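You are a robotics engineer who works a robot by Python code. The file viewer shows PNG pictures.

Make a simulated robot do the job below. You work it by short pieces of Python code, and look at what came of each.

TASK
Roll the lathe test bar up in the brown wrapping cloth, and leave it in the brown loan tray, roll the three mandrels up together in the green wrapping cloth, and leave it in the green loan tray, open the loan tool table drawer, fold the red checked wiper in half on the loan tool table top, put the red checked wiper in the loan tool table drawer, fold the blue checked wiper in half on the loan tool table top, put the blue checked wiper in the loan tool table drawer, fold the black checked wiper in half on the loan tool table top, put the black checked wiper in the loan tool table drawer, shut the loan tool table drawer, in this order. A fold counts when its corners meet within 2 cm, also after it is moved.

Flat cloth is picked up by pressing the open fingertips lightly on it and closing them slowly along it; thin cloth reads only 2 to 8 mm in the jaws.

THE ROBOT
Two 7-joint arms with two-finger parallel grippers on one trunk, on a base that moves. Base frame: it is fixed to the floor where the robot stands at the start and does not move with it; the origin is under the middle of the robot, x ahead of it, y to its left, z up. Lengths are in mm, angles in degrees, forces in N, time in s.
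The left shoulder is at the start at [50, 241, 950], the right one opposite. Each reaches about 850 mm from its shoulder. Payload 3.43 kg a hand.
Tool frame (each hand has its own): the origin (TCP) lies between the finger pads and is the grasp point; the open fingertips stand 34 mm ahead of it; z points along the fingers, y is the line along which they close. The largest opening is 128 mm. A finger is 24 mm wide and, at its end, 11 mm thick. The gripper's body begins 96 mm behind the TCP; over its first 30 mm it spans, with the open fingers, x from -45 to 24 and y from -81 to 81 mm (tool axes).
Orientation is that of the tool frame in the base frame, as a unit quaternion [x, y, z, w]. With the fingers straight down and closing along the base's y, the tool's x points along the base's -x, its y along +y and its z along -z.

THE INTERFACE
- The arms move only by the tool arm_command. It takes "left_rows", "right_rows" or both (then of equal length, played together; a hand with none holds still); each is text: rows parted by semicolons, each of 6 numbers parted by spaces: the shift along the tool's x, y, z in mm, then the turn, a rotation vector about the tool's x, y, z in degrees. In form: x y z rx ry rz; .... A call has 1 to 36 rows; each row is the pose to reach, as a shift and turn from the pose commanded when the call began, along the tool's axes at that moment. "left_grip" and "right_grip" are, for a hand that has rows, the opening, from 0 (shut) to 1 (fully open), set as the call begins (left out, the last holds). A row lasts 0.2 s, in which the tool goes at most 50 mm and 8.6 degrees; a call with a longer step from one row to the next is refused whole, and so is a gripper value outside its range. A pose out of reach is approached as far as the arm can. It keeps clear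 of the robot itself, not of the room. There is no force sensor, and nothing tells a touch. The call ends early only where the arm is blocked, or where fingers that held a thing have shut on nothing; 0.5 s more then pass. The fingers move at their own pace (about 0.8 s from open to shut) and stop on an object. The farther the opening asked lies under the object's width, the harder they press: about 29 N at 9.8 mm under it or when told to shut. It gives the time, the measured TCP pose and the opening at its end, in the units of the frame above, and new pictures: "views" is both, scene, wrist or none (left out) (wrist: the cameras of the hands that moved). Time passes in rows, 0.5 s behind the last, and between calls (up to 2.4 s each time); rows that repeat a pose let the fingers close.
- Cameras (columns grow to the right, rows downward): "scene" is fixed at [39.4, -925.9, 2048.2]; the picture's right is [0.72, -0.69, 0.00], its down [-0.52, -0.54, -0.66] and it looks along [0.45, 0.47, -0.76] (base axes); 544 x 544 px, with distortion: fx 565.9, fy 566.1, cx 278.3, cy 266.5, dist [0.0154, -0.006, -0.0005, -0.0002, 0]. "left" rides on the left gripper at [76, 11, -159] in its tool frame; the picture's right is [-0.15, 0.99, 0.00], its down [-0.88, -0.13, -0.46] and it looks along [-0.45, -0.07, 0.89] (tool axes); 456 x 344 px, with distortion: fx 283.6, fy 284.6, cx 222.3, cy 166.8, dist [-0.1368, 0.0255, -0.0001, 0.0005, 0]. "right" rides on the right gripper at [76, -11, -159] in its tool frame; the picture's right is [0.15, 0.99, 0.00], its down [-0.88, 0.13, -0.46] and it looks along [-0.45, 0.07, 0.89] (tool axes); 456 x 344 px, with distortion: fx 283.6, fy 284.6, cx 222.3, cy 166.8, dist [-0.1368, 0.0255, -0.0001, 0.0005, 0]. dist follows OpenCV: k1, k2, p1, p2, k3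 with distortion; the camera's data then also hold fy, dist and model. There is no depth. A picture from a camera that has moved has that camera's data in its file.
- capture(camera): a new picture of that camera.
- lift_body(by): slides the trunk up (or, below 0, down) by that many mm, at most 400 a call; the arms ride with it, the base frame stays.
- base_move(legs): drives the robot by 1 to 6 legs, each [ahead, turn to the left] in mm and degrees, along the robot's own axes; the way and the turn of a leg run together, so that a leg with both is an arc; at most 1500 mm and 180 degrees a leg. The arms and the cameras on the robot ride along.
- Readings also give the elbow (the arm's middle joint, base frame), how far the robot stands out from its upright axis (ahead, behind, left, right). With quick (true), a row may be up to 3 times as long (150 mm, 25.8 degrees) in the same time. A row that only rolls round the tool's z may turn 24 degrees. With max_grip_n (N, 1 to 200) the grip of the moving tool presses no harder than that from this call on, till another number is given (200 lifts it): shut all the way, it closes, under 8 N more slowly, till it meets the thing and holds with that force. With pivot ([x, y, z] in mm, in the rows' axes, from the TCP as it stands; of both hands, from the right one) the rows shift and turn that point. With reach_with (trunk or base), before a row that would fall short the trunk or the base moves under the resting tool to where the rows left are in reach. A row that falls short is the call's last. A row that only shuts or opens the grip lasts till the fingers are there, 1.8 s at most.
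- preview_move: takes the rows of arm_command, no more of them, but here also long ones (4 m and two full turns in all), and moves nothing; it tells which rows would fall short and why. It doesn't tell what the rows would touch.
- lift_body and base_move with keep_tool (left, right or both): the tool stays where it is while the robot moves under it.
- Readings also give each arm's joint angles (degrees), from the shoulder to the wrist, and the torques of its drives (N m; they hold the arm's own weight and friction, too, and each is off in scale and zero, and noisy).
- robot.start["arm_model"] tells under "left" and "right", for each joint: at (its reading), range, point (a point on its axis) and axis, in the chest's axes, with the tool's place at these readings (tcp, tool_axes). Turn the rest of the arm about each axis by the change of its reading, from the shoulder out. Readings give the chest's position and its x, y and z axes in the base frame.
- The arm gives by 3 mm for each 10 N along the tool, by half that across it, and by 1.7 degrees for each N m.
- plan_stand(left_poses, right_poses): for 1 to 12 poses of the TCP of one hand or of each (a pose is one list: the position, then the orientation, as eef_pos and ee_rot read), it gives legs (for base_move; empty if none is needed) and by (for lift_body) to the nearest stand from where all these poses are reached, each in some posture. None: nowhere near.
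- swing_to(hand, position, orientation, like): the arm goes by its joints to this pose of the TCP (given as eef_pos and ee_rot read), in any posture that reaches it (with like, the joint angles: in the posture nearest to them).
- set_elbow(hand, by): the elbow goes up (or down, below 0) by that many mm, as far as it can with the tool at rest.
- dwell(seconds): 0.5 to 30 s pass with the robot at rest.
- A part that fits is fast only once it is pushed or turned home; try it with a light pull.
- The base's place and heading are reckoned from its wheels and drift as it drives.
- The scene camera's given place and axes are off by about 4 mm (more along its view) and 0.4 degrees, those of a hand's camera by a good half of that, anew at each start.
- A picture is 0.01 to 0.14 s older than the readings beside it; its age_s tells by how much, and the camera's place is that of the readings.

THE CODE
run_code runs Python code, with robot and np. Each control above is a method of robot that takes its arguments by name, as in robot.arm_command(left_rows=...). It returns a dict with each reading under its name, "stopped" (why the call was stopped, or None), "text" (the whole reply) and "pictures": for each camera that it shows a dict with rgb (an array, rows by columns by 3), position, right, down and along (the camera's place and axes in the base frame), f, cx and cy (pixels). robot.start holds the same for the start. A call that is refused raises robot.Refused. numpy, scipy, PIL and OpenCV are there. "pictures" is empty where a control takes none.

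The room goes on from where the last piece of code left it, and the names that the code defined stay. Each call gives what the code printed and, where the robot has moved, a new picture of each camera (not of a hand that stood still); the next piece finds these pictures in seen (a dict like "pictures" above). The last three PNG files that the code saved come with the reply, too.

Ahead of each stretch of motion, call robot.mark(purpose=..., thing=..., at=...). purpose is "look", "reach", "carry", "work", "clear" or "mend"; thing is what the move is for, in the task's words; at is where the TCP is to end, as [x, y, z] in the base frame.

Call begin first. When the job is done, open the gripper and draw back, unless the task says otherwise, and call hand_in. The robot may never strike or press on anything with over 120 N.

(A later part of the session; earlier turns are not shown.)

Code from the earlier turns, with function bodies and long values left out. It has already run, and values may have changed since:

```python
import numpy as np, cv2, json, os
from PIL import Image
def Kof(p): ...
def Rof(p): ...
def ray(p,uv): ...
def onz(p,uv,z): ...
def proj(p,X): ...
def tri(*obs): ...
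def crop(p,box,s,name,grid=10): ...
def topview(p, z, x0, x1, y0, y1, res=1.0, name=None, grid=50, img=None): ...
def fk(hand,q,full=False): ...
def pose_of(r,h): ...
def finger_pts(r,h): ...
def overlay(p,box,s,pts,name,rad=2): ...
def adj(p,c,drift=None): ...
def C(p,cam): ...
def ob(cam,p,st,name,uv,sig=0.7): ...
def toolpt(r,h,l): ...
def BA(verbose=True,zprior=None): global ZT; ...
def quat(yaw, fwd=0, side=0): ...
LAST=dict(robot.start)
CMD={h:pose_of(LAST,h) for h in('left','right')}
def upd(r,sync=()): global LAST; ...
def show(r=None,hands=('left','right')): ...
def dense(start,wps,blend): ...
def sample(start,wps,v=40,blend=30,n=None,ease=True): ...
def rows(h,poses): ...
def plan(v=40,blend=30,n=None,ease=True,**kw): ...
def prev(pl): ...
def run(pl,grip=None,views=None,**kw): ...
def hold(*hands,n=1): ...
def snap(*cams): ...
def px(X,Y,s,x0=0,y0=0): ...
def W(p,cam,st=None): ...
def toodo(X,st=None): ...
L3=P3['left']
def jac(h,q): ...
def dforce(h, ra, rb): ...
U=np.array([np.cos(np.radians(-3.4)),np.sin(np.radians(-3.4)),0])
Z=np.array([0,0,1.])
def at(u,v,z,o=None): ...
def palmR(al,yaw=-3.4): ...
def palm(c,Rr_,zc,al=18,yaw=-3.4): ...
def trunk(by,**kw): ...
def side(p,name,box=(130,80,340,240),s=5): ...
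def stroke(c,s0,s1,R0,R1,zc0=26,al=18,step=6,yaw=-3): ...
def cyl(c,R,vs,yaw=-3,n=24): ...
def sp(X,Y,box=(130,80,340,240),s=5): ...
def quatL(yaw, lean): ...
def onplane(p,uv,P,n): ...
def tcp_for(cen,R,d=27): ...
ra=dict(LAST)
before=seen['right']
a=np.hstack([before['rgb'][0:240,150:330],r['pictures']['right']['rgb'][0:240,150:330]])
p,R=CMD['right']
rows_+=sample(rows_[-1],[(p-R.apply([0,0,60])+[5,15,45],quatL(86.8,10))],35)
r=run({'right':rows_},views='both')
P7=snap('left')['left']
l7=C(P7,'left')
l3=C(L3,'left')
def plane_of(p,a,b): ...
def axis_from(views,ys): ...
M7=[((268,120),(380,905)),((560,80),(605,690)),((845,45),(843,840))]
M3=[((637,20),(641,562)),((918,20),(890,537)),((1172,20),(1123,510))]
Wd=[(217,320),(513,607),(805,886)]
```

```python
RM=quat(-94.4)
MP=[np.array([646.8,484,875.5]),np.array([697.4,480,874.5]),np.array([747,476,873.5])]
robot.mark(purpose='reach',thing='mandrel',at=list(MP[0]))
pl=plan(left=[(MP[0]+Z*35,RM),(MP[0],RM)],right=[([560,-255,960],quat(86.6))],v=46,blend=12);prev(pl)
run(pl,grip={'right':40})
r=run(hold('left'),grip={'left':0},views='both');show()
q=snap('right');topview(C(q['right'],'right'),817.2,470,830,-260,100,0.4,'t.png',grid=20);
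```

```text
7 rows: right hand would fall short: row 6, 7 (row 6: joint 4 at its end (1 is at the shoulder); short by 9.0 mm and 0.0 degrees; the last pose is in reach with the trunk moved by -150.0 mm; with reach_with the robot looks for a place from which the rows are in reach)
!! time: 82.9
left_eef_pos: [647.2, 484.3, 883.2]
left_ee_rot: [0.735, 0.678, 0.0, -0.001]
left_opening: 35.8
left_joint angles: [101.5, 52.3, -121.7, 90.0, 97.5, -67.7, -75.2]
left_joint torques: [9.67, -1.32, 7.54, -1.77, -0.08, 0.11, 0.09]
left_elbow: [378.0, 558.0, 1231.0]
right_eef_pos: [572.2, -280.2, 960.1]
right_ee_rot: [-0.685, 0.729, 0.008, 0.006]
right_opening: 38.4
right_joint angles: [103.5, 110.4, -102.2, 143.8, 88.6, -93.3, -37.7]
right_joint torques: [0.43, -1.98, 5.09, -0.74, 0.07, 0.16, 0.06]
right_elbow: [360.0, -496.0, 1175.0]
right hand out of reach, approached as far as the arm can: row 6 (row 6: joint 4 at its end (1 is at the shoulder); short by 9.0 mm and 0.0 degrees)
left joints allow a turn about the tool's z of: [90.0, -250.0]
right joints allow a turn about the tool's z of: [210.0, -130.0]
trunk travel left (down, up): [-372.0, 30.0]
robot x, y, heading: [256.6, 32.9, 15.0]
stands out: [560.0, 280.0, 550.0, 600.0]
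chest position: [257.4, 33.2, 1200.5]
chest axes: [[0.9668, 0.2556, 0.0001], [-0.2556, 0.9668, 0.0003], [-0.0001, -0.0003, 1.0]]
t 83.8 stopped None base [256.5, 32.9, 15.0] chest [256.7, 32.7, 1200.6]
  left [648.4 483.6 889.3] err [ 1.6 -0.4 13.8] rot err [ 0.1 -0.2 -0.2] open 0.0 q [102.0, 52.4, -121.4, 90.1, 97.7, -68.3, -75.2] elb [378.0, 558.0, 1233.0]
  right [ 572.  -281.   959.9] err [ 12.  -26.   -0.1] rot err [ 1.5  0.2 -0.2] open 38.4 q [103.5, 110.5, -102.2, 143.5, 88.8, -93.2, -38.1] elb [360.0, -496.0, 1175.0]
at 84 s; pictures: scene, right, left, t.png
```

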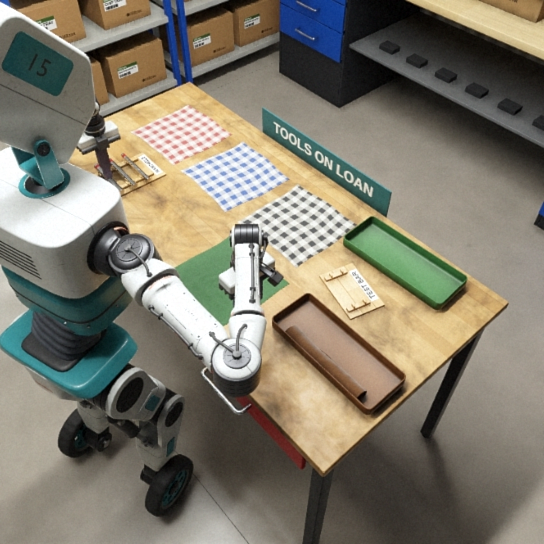

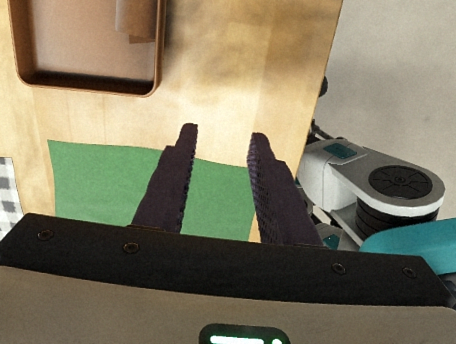

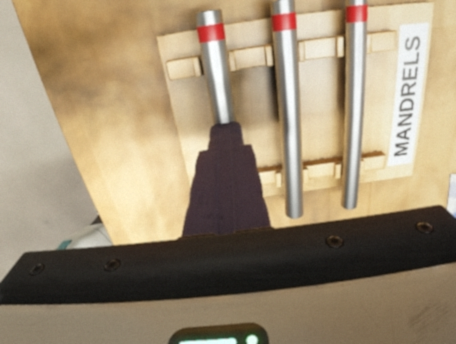

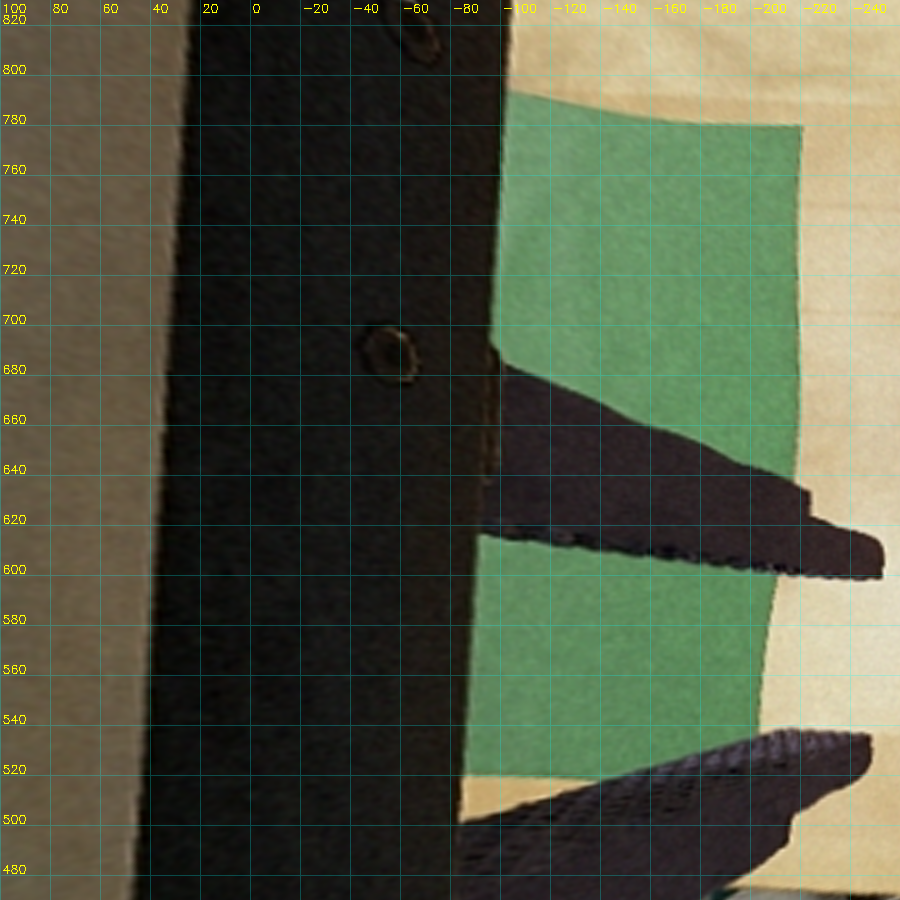

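```python
_run=run
def run(pl,grip=None,views=None,check=True,**kw):
    if check and any(np.linalg.norm(p[-1][0]-CMD[h][0])>12 or len(p)>8 for h,p in pl.items()):
        t=robot.preview_move(**{h+'_rows':rows(h,p) for h,p in pl.items()})['text']
        if 'every row is in reach' not in t: raise RuntimeError(t)
    r=_run(pl,grip,views,**kw)
    if r['stopped'] or 'short' in r['text']:
        for h in pl: CMD[h]=pose_of(LAST,h)
        raise RuntimeError('call ended early')
    return r
print(LAST['left_joint torques'])
CMD['right']=pose_of(LAST,'right');CMD['left']=pose_of(LAST,'left')
robot.mark(purpose='mend',thing='mandrel',at=list(MP[0]))
r=run(hold('left'),grip={'left':36},views='wrist');show()
```

```text
[6.22, -0.79, 3.01, -1.0, -0.14, 0.27, 0.08]
t 85.1 stopped None base [256.5, 33.0, 15.0] chest [257.5, 33.5, 1200.3]
  left [647.9 484.4 882.2] err [-0.5  0.8 -7.1] rot err [0. 0. 0.] open 36.0 q [101.4, 52.4, -121.6, 90.2, 97.2, -67.4, -75.0] elb [378.0, 558.0, 1230.0]
  right [ 572.6 -280.4  960.1] err [0.6 0.6 0.2] rot err [-0.1  0.1  0. ] open 38.4 q [103.5, 110.5, -102.1, 143.5, 88.9, -93.3, -38.1] elb [360.0, -496.0, 1175.0]
at 85 s; pictures: scene, left
```

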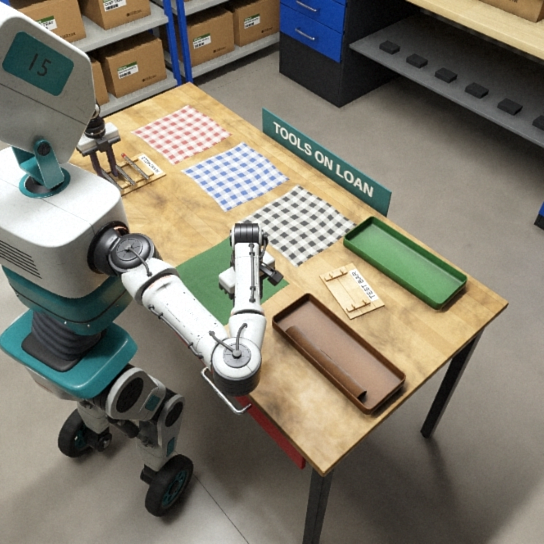

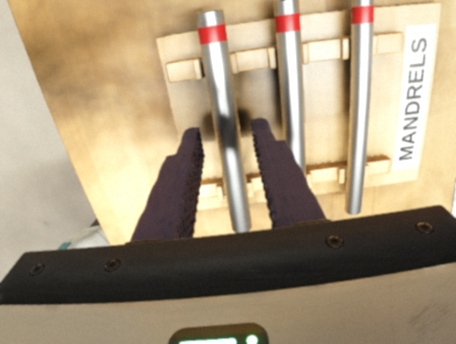

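```python
CMD['left']=(np.array([647.5,484.3,882.4]),RM)
robot.mark(purpose='reach',thing='mandrel',at=list(MP[0]))
run({'left':[(np.array([646.8,484,875.3]),RM)]})
r=run(hold('left'),grip={'left':0},views='wrist');show(hands=['left'])
```

```text
t 86.5 stopped None base [256.6, 32.9, 15.0] chest [257.5, 33.4, 1200.3]
  left [647.3 484.1 875.3] err [0.5 0.1 0. ] rot err [ 0.1 -0.2 -0.2] open 17.7 q [100.5, 52.3, -121.7, 90.0, 96.8, -66.7, -74.9] elb [379.0, 558.0, 1227.0]
at 87 s; pictures: scene, left
```

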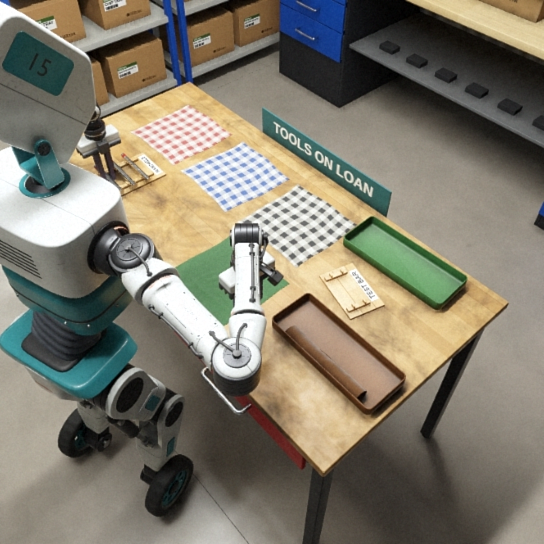

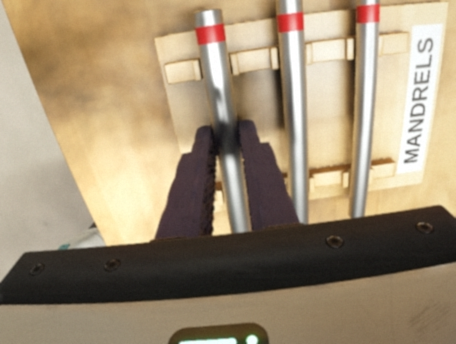

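```python
RG=quat(-93.4)
G1=np.array([667,-86,858.])
def carry_to(h,tgt,R,zc=925,v=46,slow=(10,4,0)):
    p=CMD[h][0];tgt=np.array(tgt,float)
    w=[([p[0],p[1],zc],None),([tgt[0],tgt[1],zc],R),(tgt+Z*slow[0],R)]
    return sample(CMD[h],w,v,28)+[(tgt+Z*d,R) for d in slow[1:]]
robot.mark(purpose='carry',thing='mandrel',at=list(G1))
r=run({'left':carry_to('left',G1,RG)},views='wrist');show(hands=['left'])
topview(C(r['pictures']['left'],'left'),817.2,470,830,-260,100,0.4,'t.png',grid=20);
```

```text
Traceback (most recent call last):
  File "code62", line 9, in <module>
    r=run({'left':carry_to('left',G1,RG)},views='wrist');show(hands=['left'])
  File "code60", line 6, in run
    if 'every row is in reach' not in t: raise RuntimeError(t)
                                         ^^^^^^^^^^^^^^^^^^^^^
RuntimeError: left hand would fall short: row 14, 15, 16, 17, 18 (row 14: the arm would meet the robot's body; short by 44.0 mm and 0.0 degrees; no clear posture reaches the last pose from here; it does with the tool turned by [-11.0, -10.0, 0.0] degrees about the base axes; with reach_with the robot looks for a place from which the rows are in reach)
at 87 s; pictures: scene
```

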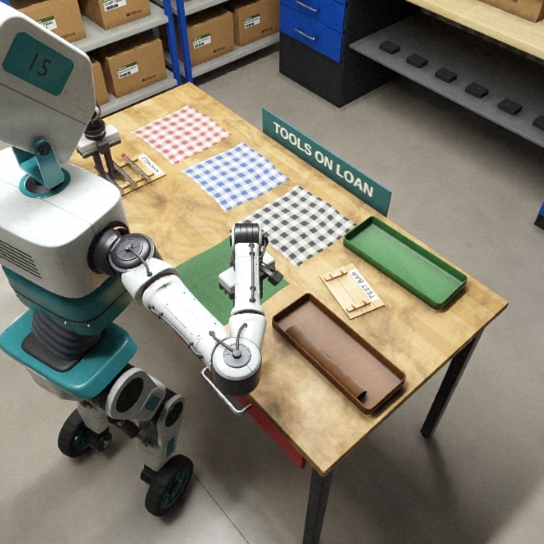

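```python
robot.mark(purpose='carry',thing='mandrel',at=list(G1))
p,R=CMD['left']
run(plan(left=[(p+Z*55,R)],v=28))
def base(legs,**kw):
    r=upd(robot.base_move(legs=legs,**kw),('left','right'));show();return r
r=base([[-60,-20]])
P8=snap('left','right')
topview(C(P8['left'],'left'),817.2,450,1000,-100,650,0.8,'t.png',grid=50);
```

```text
t 89.2 stopped None base [197.3, 26.5, -4.9] chest [199.3, 28.4, 1200.0]
  left [718.7 319.9 930.3] err [0. 0. 0.] rot err [0. 0. 0.] open 17.7 q [107.0, 54.0, -120.0, 92.1, 99.5, -73.6, -75.3] elb [481.0, 487.0, 1248.0]
  right [ 388.1 -373.8  960.2] err [0. 0. 0.] rot err [0. 0. 0.] open 38.4 q [103.5, 110.6, -101.9, 143.7, 89.0, -93.3, -38.1] elb [114.0, -505.0, 1175.0]
at 89 s; pictures: scene, right, left, t.png
```

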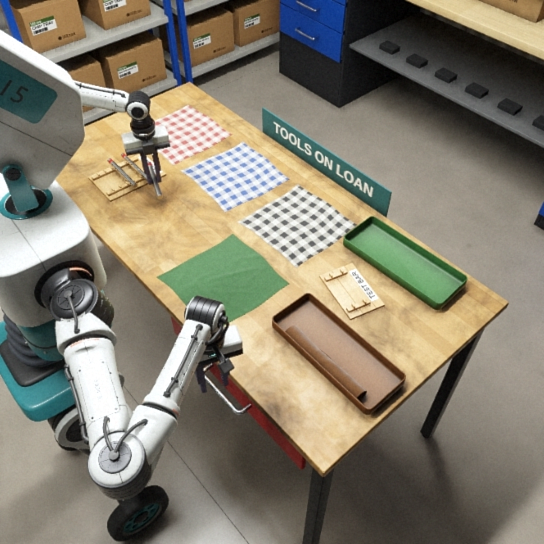

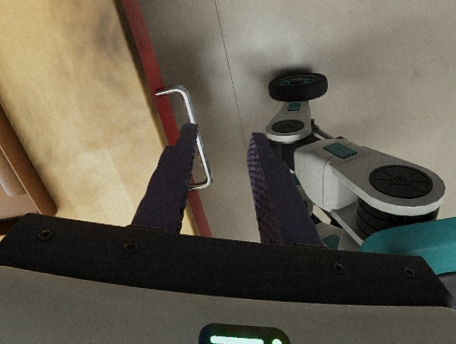

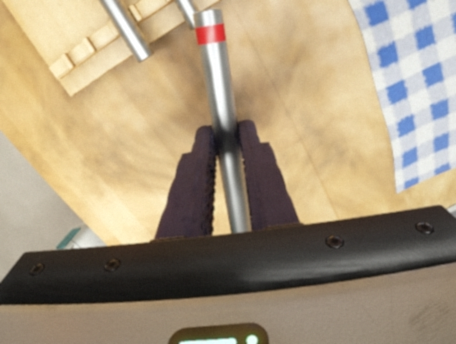

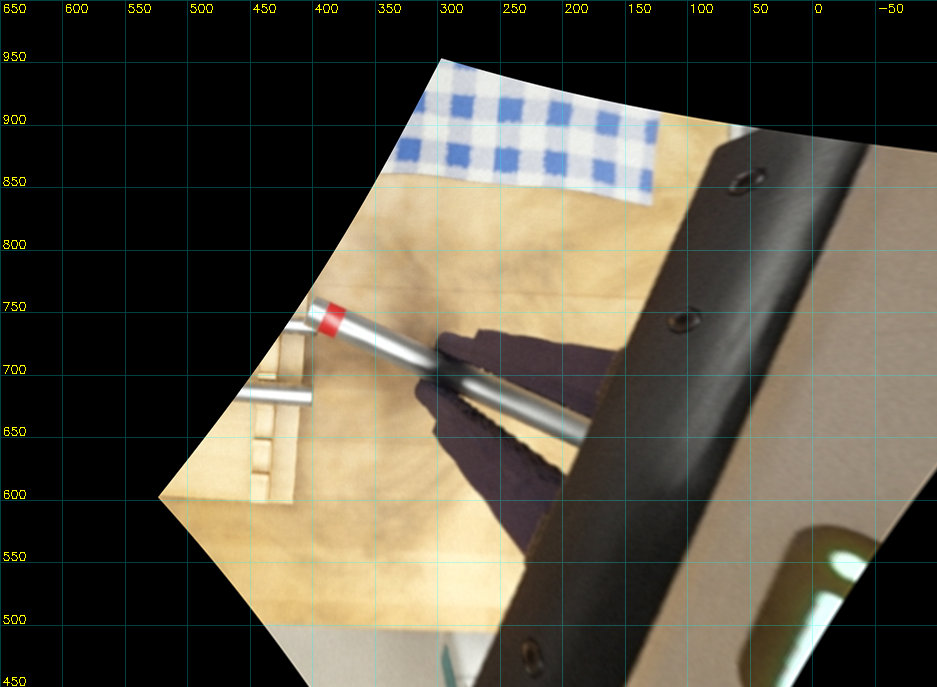

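```python
l8=C(P8['left'],'left');print('m2 end',onz(l8,(144,55),843),'(was 690.8 396.5)')
G1=np.array([664,-85,858.])
sl=sample(CMD['left'],[([666,-60,925],RG),(G1+Z*10,RG)],46,25)+[(G1+Z*d,RG) for d in(4,0)]
sr=sample(CMD['right'],[([560,-262,945],quat(86.6))],n=len(sl))
r=run({'left':sl,'right':sr},views='both');show()
topview(C(r['pictures']['left'],'left'),817.2,470,830,-260,100,0.4,'t.png',grid=20);
topview(C(r['pictures']['right'],'right'),817.2,470,830,-260,100,0.4,'t2.png',grid=20);
```

```text
m2 end [690.5 401.1 843. ] (was 690.8 396.5)
t 92.2 stopped None base [197.1, 26.4, -4.9] chest [198.4, 28.1, 1197.1]
  left [663.2 -85.6 858.2] err [-0.8 -0.6  0.2] rot err [-0.2 -0.3  0.1] open 17.7 q [92.5, -7.3, -115.2, 65.3, 103.3, -67.9, -18.6] elb [569.0, 180.0, 1202.0]
  right [ 559. -262.  945.] err [-1.  0.  0.] rot err [-0.  -0.  -0.1] open 38.4 q [101.1, 60.6, -106.2, 120.9, 91.3, -81.7, -32.3] elb [369.0, -491.0, 1224.0]
at 92 s; pictures: scene, right, left, t.png, t2.png
```

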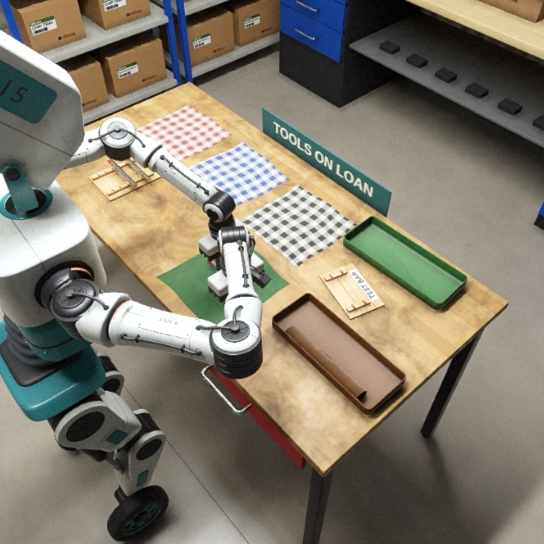

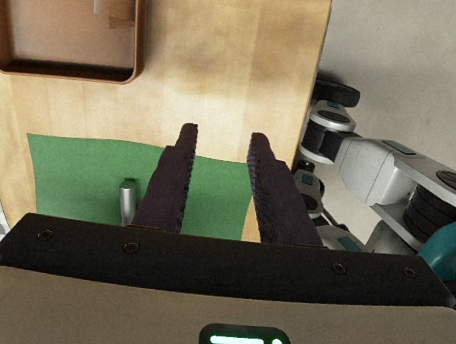

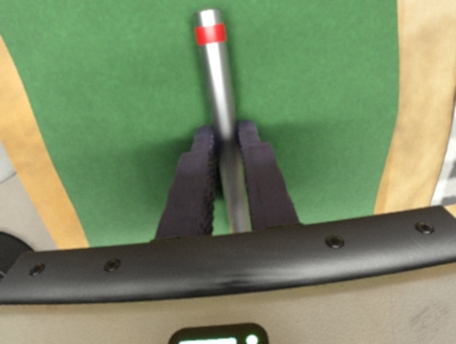

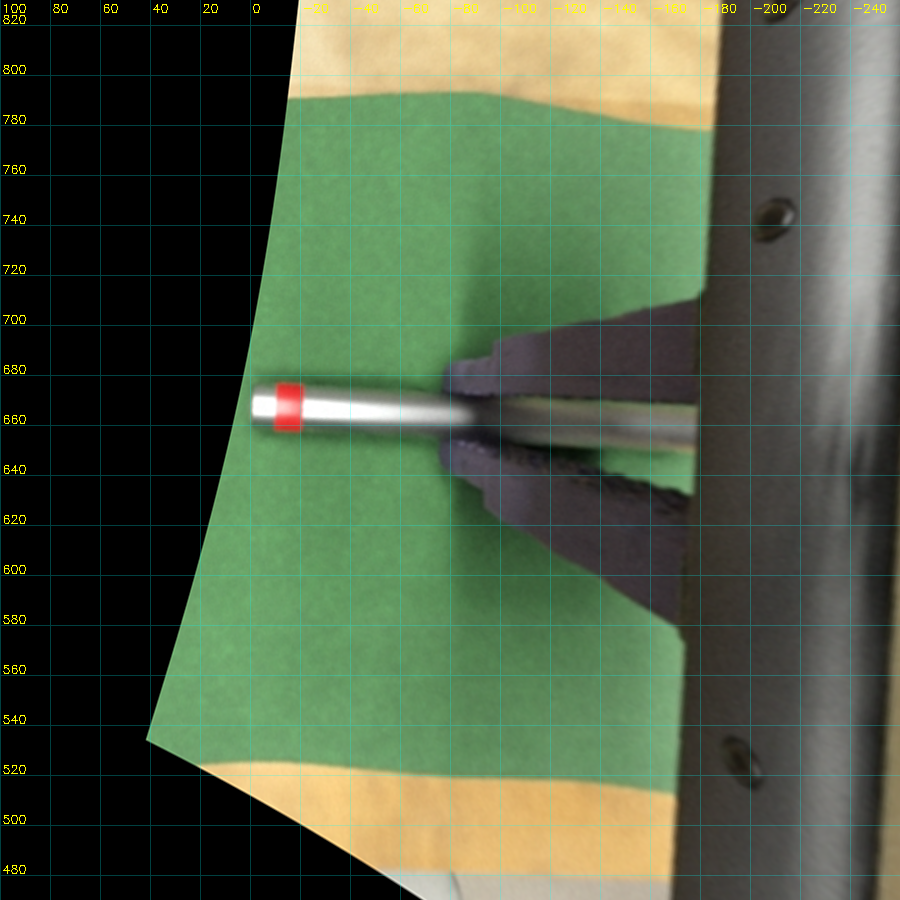

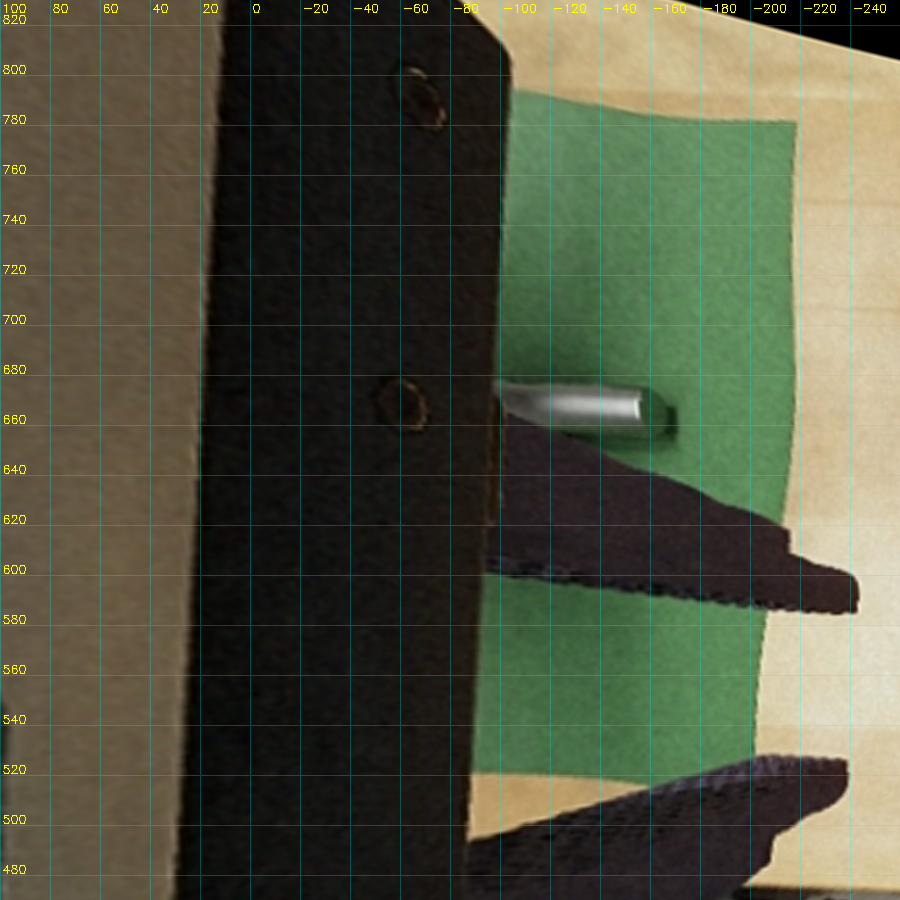

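```python
def letgo(h,op,dz=0):
    p,R=CMD[h];return run({h:[(p+Z*dz,R)]*2},grip={h:op})
robot.mark(purpose='clear',thing='mandrel',at=[664,-85,925])
letgo('left',26,-1.0)
M2=np.array([697.5,484.3,874.3])
robot.mark(purpose='reach',thing='mandrel',at=list(M2))
p=CMD['left'][0]
r=run({'left':sample(CMD['left'],[([p[0],p[1],922],None),([M2[0],M2[1],935],RM),(M2+Z*30,RM)],48,25)},grip={'left':32},views='both');show(hands=['left'])
lc=C(r['pictures']['left'],'left')
overlay(lc,(130,0,400,240),4,[np.array([697.5,484.3,845])+t*np.array([0.0767,0.997,0])+s*np.array([8,0,0]) for t in(-83,-40,0,40,83) for s in(-1,1)],'l1.png');
```

```text
t 96.5 stopped None base [197.2, 26.4, -4.9] chest [198.5, 28.1, 1200.0]
  left [697.2 484.5 904.1] err [-0.3  0.2 -0.2] rot err [-0.1  0.1 -0.1] open 31.7 q [105.5, 70.3, -121.9, 82.4, 97.8, -73.8, -79.8] elb [413.0, 538.0, 1222.0]
at 97 s; pictures: scene, left, l1.png
```

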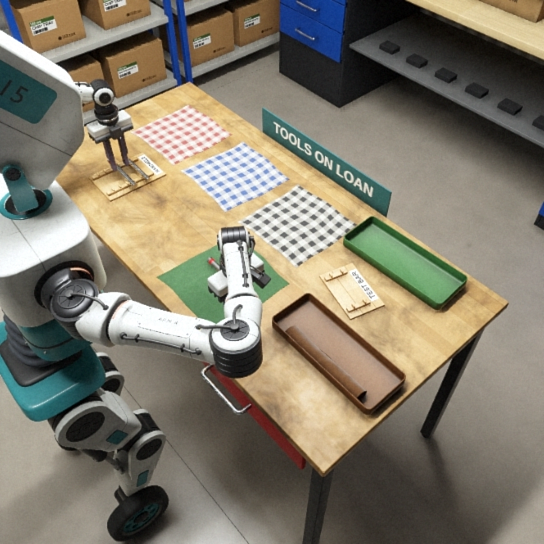

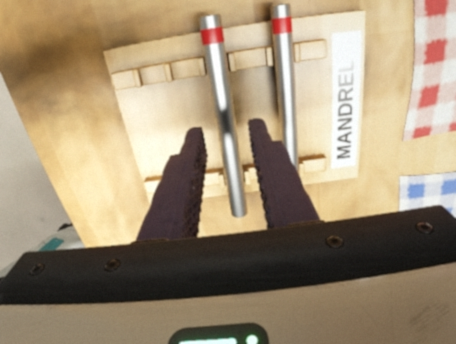

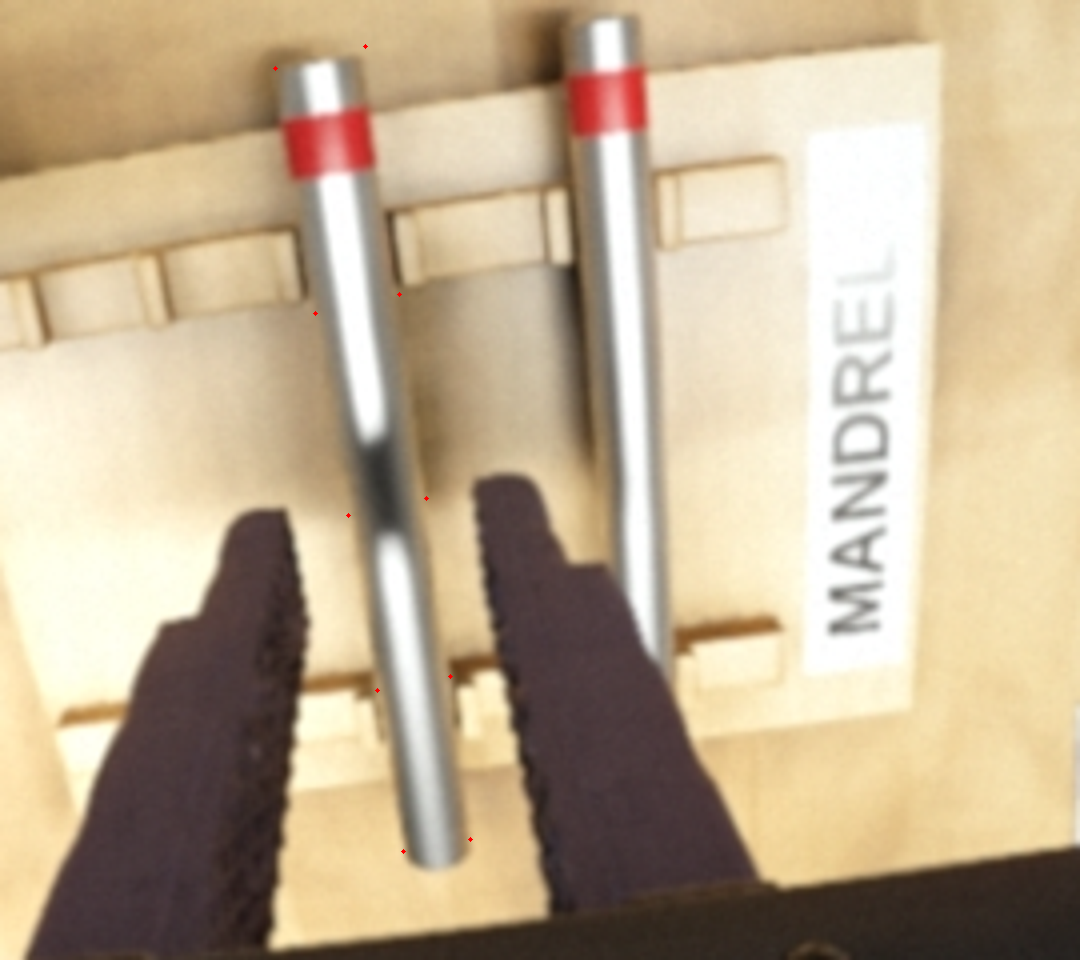

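```python
run(plan(left=[(M2,RM)],v=18,ease=False))
r=run(hold('left'),grip={'left':0});show(hands=['left'])
lc=C(seen['left'],'left');print('m3',onz(lc,px(607,100,4,130,0),844),onz(lc,px(648,640,4,130,0),844),onz(lc,px(603,22,4,130,0),844))
q=snap('right');topview(C(q['right'],'right'),828,560,760,-240,-60,0.25,'t2.png',grid=20);
```

```text
t 98.1 stopped None base [197.2, 26.5, -4.9] chest [198.4, 28.2, 1200.0]
  left [697.  484.  874.7] err [-0.5 -0.3  0.4] rot err [0.  0.  0.1] open 15.7 q [101.3, 69.3, -122.2, 81.3, 97.6, -69.3, -79.7] elb [419.0, 536.0, 1214.0]
m3 [751.4 549.6 844. ] [745.2 443.3 844. ] [752.8 562.4 844. ]
at 98 s; pictures: scene, left, t2.png
```

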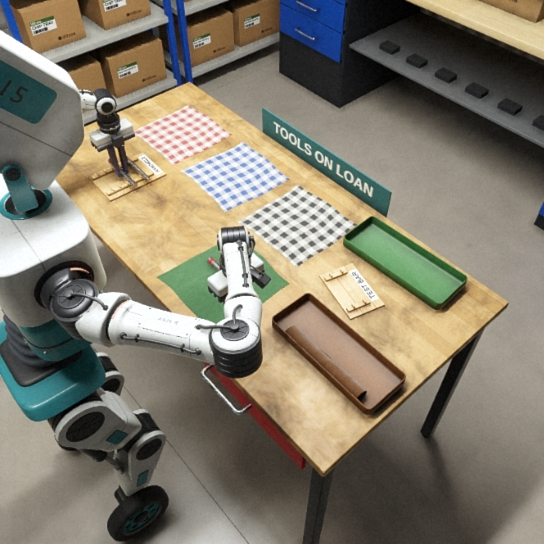

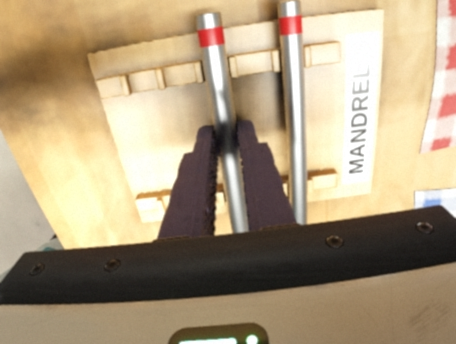

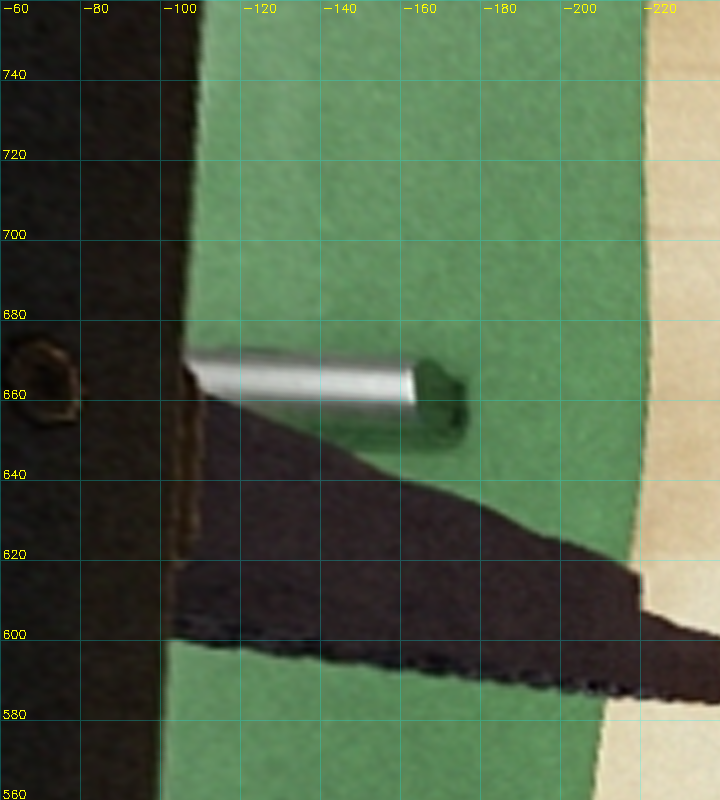

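```python
G2=np.array([631.8,-83,856.5])
robot.mark(purpose='carry',thing='mandrel',at=list(G2))
r=run({'left':carry_to('left',G2,RG)},views='wrist');show(hands=['left'])
Image.fromarray(r['pictures']['left']['rgb']).resize((912,688)).save('l0.png')
robot.mark(purpose='clear',thing='mandrel',at=[632,-83,922])
letgo('left',21)
M3=np.array([747.3,479.8,873.5])
robot.mark(purpose='reach',thing='mandrel',at=list(M3))
p=CMD['left'][0]
sl=[(p+Z*8,RG)]+sample((p+Z*8,RG),[([p[0],p[1],922],None),([M3[0],M3[1],935],RM),(M3+Z*12,RM)],48,25)+[(M3+Z*4,RM),(M3,RM)]
r=run({'left':sl[:6]},views=None) if False else None
r=run({'left':sl},views='wrist');show(hands=['left'])
```

```text
t 102.2 stopped None base [197.1, 26.5, -4.9] chest [198.4, 28.1, 1199.6]
  left [631.4 -83.3 857. ] err [-0.4 -0.3  0.5] rot err [ 0.2 -0.   0.1] open 15.7 q [91.0, -4.9, -112.0, 73.4, 97.6, -69.3, -11.4] elb [572.0, 192.0, 1197.0]
t 107.2 stopped None base [197.2, 26.5, -4.9] chest [198.3, 28.1, 1199.7]
  left [746.3 479.2 874.1] err [-1.  -0.6  0.6] rot err [-0.  -0.3  0.1] open 20.7 q [95.5, 60.1, -117.3, 67.3, 101.7, -70.2, -84.7] elb [462.0, 508.0, 1207.0]
at 107 s; pictures: scene, left, l0.png
```

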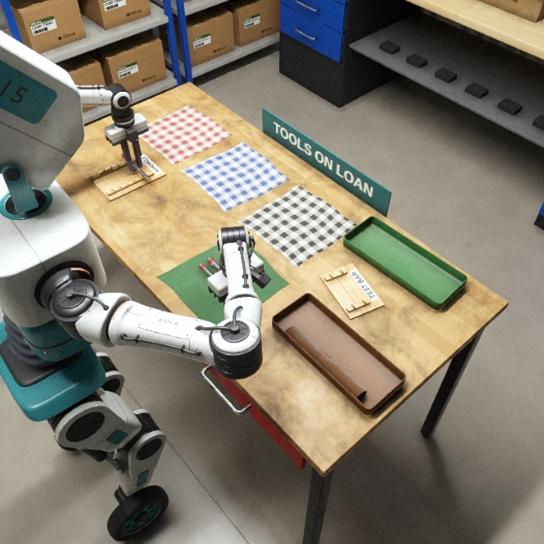

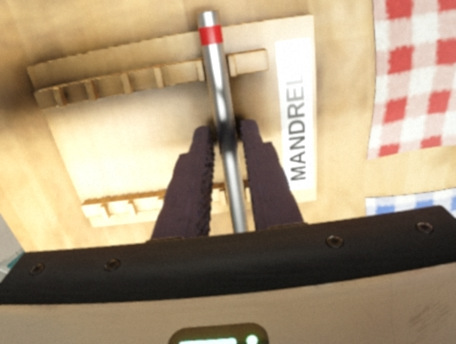

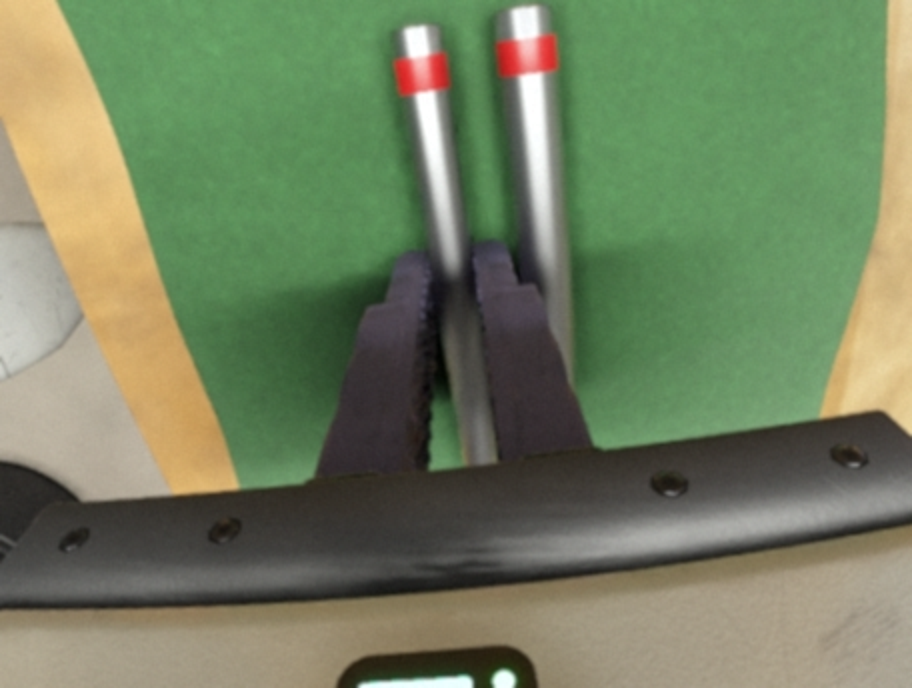

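```python
r=run(hold('left'),grip={'left':0});show(hands=['left'])
assert 12<LAST['left_opening']<15.5
G3=np.array([602.3,-82,855.9])
robot.mark(purpose='carry',thing='mandrel',at=list(G3))
r=run({'left':carry_to('left',G3,RG)},views='wrist');show(hands=['left'])
topview(C(r['pictures']['left'],'left'),828,470,830,-260,100,0.4,'t.png',grid=20);
```

```text
t 107.7 stopped None base [197.2, 26.5, -4.9] chest [198.4, 28.2, 1199.7]
  left [746.4 479.3 874. ] err [-0.9 -0.5  0.5] rot err [-0.  -0.3  0.1] open 13.7 q [95.5, 60.1, -117.3, 67.3, 101.7, -70.1, -84.7] elb [462.0, 508.0, 1207.0]
t 111.5 stopped None base [197.1, 26.5, -4.9] chest [198.3, 28.2, 1199.0]
  left [602.  -82.6 858.1] err [-0.3 -0.6  2.2] rot err [-0.2  0.  -0.3] open 13.7 q [92.1, -4.0, -112.2, 80.6, 96.1, -68.3, -5.6] elb [573.0, 197.0, 1203.0]
at 112 s; pictures: scene, left, t.png
```

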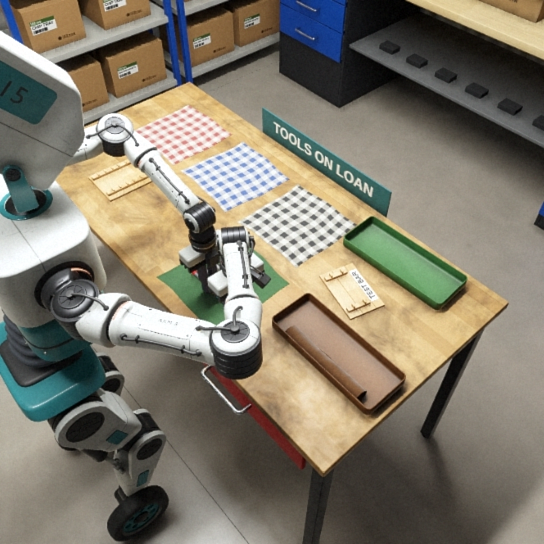

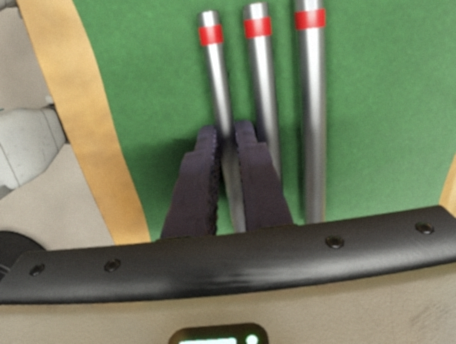

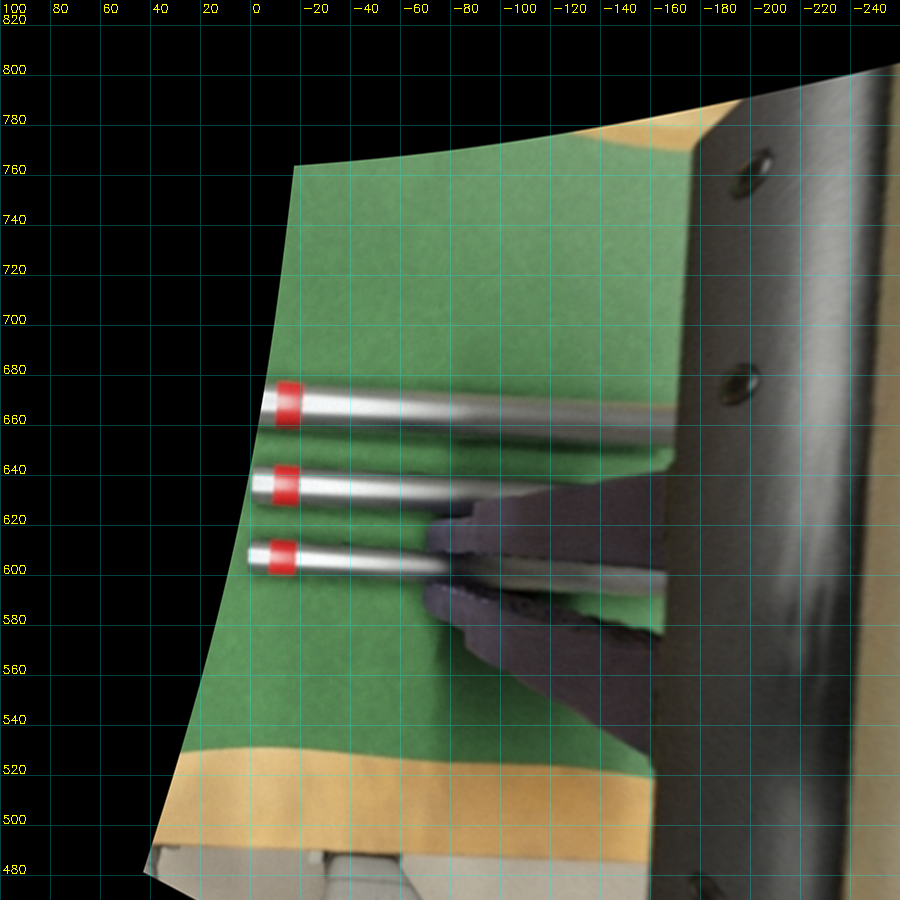

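```python
robot.mark(purpose='clear',thing='mandrel',at=[602,-82,890])
letgo('left',19,1.5)
robot.mark(purpose='reach',thing='green wrapping cloth',at=[541,-10,853])
p=CMD['left'][0]
PL=np.array([541,-10,852.3]);PR=np.array([533,-148,853.5])
sl=[(p+Z*10,RG)]+sample((p+Z*10,RG),[([p[0],p[1],895],None),([PL[0],PL[1],892],None),(PL+Z*9,None)],35,14)+[(PL+Z*4,RG),(PL,RG)]
sr=sample(CMD['right'],[([540,-200,920],None),([PR[0],PR[1],890],None),(PR+Z*9,None)],n=len(sl)-2,blend=14)+[(PR+Z*4,quat(86.6)),(PR,quat(86.6))]
run({'left':sl[:3],'right':sr[:3]},grip={'right':24}) if False else None
r=run({'left':sl,'right':sr},grip={'left':24,'right':24},views='wrist');show()
crop(r['pictures']['right'],(110,20,330,240),4,'r1.png',0);crop(r['pictures']['left'],(130,20,350,240),4,'l1.png',0)
```

```text
t 114.5 stopped None base [197.1, 26.5, -4.9] chest [197.7, 28.3, 1199.8]
  left [540.2 -10.3 854.3] err [-0.8 -0.3  2. ] rot err [-0.1 -0.1  0.2] open 23.7 q [96.2, 6.9, -116.6, 105.6, 89.1, -63.4, 9.4] elb [579.0, 256.0, 1224.0]
  right [ 532.7 -147.9  855.8] err [-0.3  0.1  2.3] rot err [ 0.   0.  -0.1] open 24.3 q [88.0, 40.2, -110.0, 121.7, 77.1, -72.8, -8.0] elb [458.0, -424.0, 1184.0]
at 115 s; pictures: scene, right, left, r1.png, l1.png
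```

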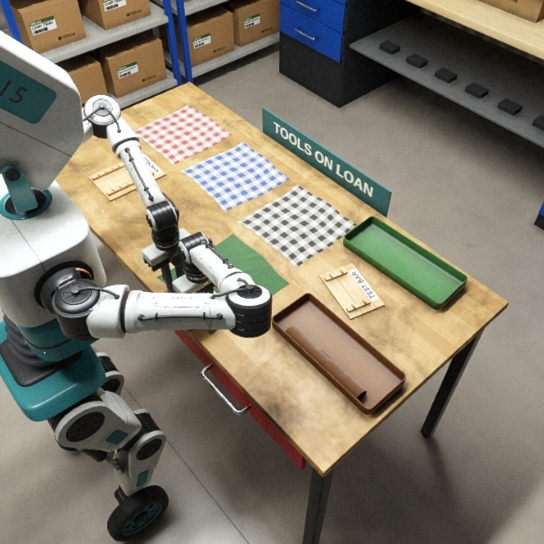

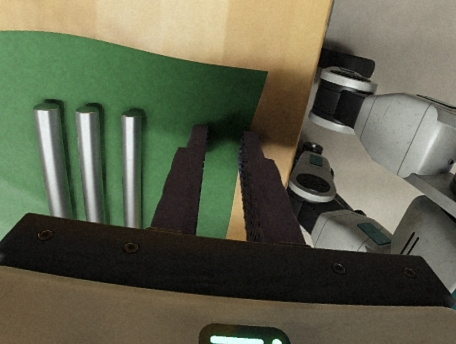

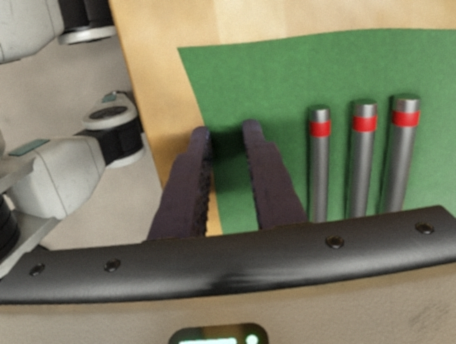

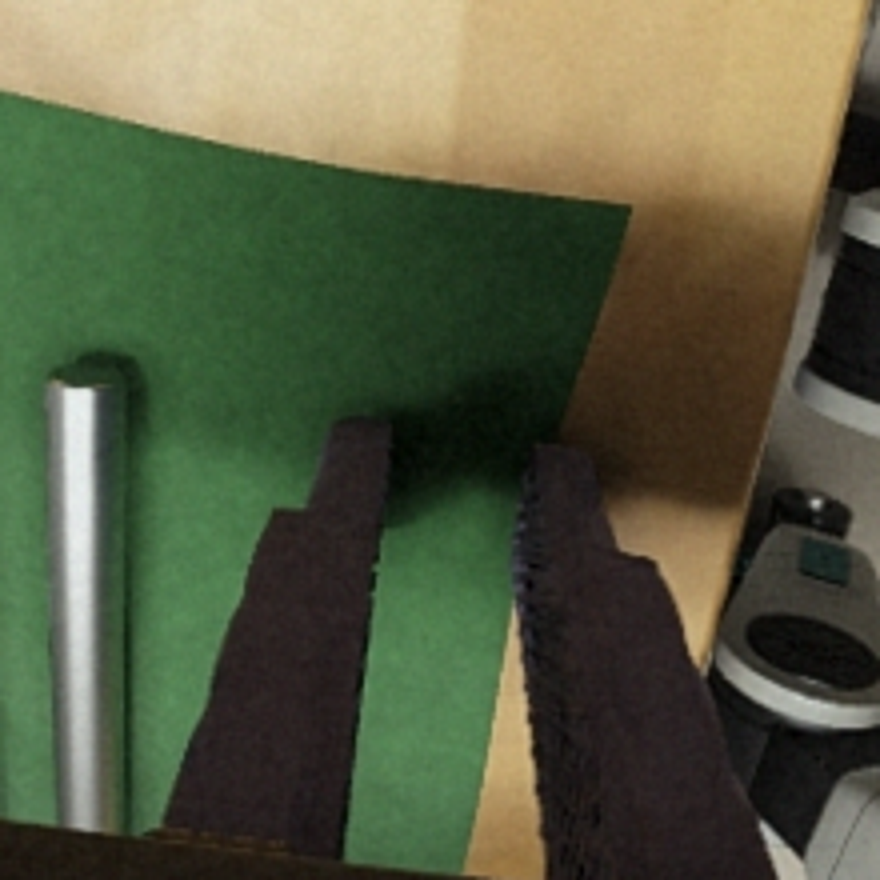

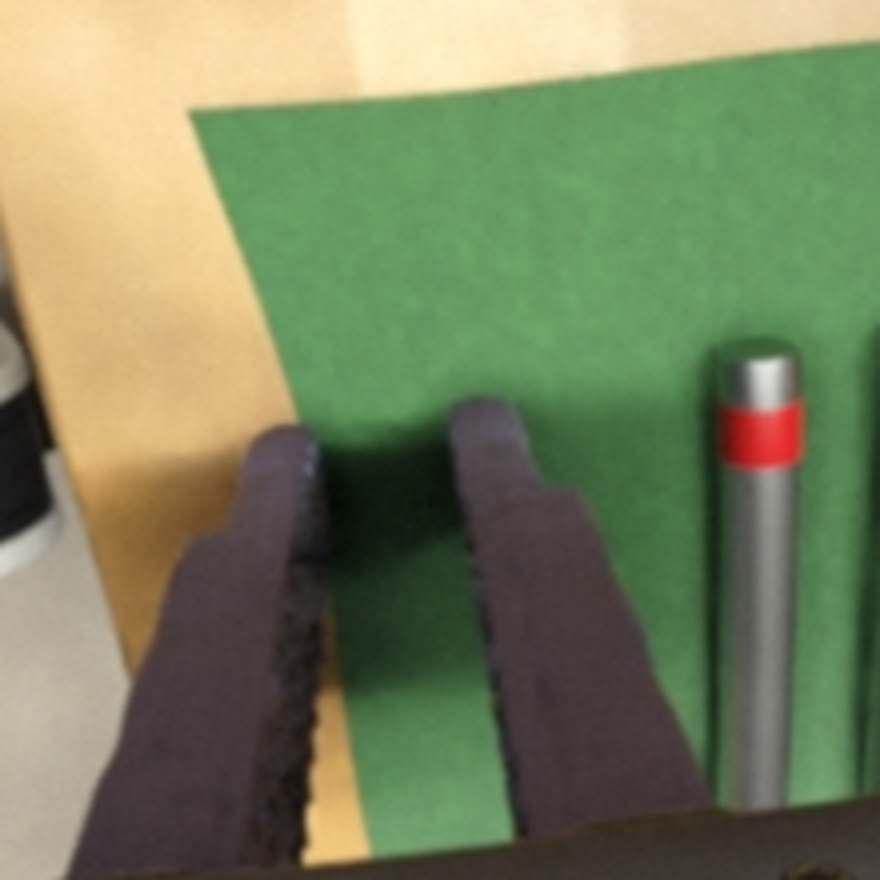

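```python
robot.mark(purpose='work',thing='green wrapping cloth',at=[551,-10,853])
def pinch(adv,n=8,dirs=None,hands=('left','right')):
    pl={}
    for h in hands:
        p,R=CMD[h];d=U if dirs is None else dirs[h]
        pl[h]=[(p+d*adv*(k+1)/n,R) for k in range(n)]
    run(pl,grip={h:0 for h in hands},max_grip_n=7,check=False)
    o1=[LAST[h+'_opening'] for h in hands]
    r=run(hold(*hands),grip={h:0 for h in hands},max_grip_n=20,views='wrist');print('openings',o1,[LAST[h+'_opening'] for h in hands]);return r
r=pinch(9.5);show()
crop(r['pictures']['right'],(110,20,330,240),4,'r1.png',0);crop(r['pictures']['left'],(130,20,350,240),4,'l1.png',0)
```

```text
openings [1.8, 1.8] [2.0, 2.0]
t 117.2 stopped None base [197.2, 26.5, -4.9] chest [197.7, 28.2, 1199.6]
  left [549.2 -11.2 854.2] err [-1.3 -0.6  1.9] rot err [-0.2  0.  -0. ] open 2.0 q [95.9, 7.2, -116.4, 103.9, 89.8, -63.6, 7.1] elb [579.0, 258.0, 1223.0]
  right [ 541.6 -148.1  855.8] err [-0.9  0.5  2.3] rot err [-0.  -0.2 -0.3] open 2.0 q [88.0, 39.9, -109.6, 120.0, 77.6, -72.8, -9.1] elb [459.0, -422.0, 1184.0]
at 117 s; pictures: scene, right, left, r1.png, l1.png
```

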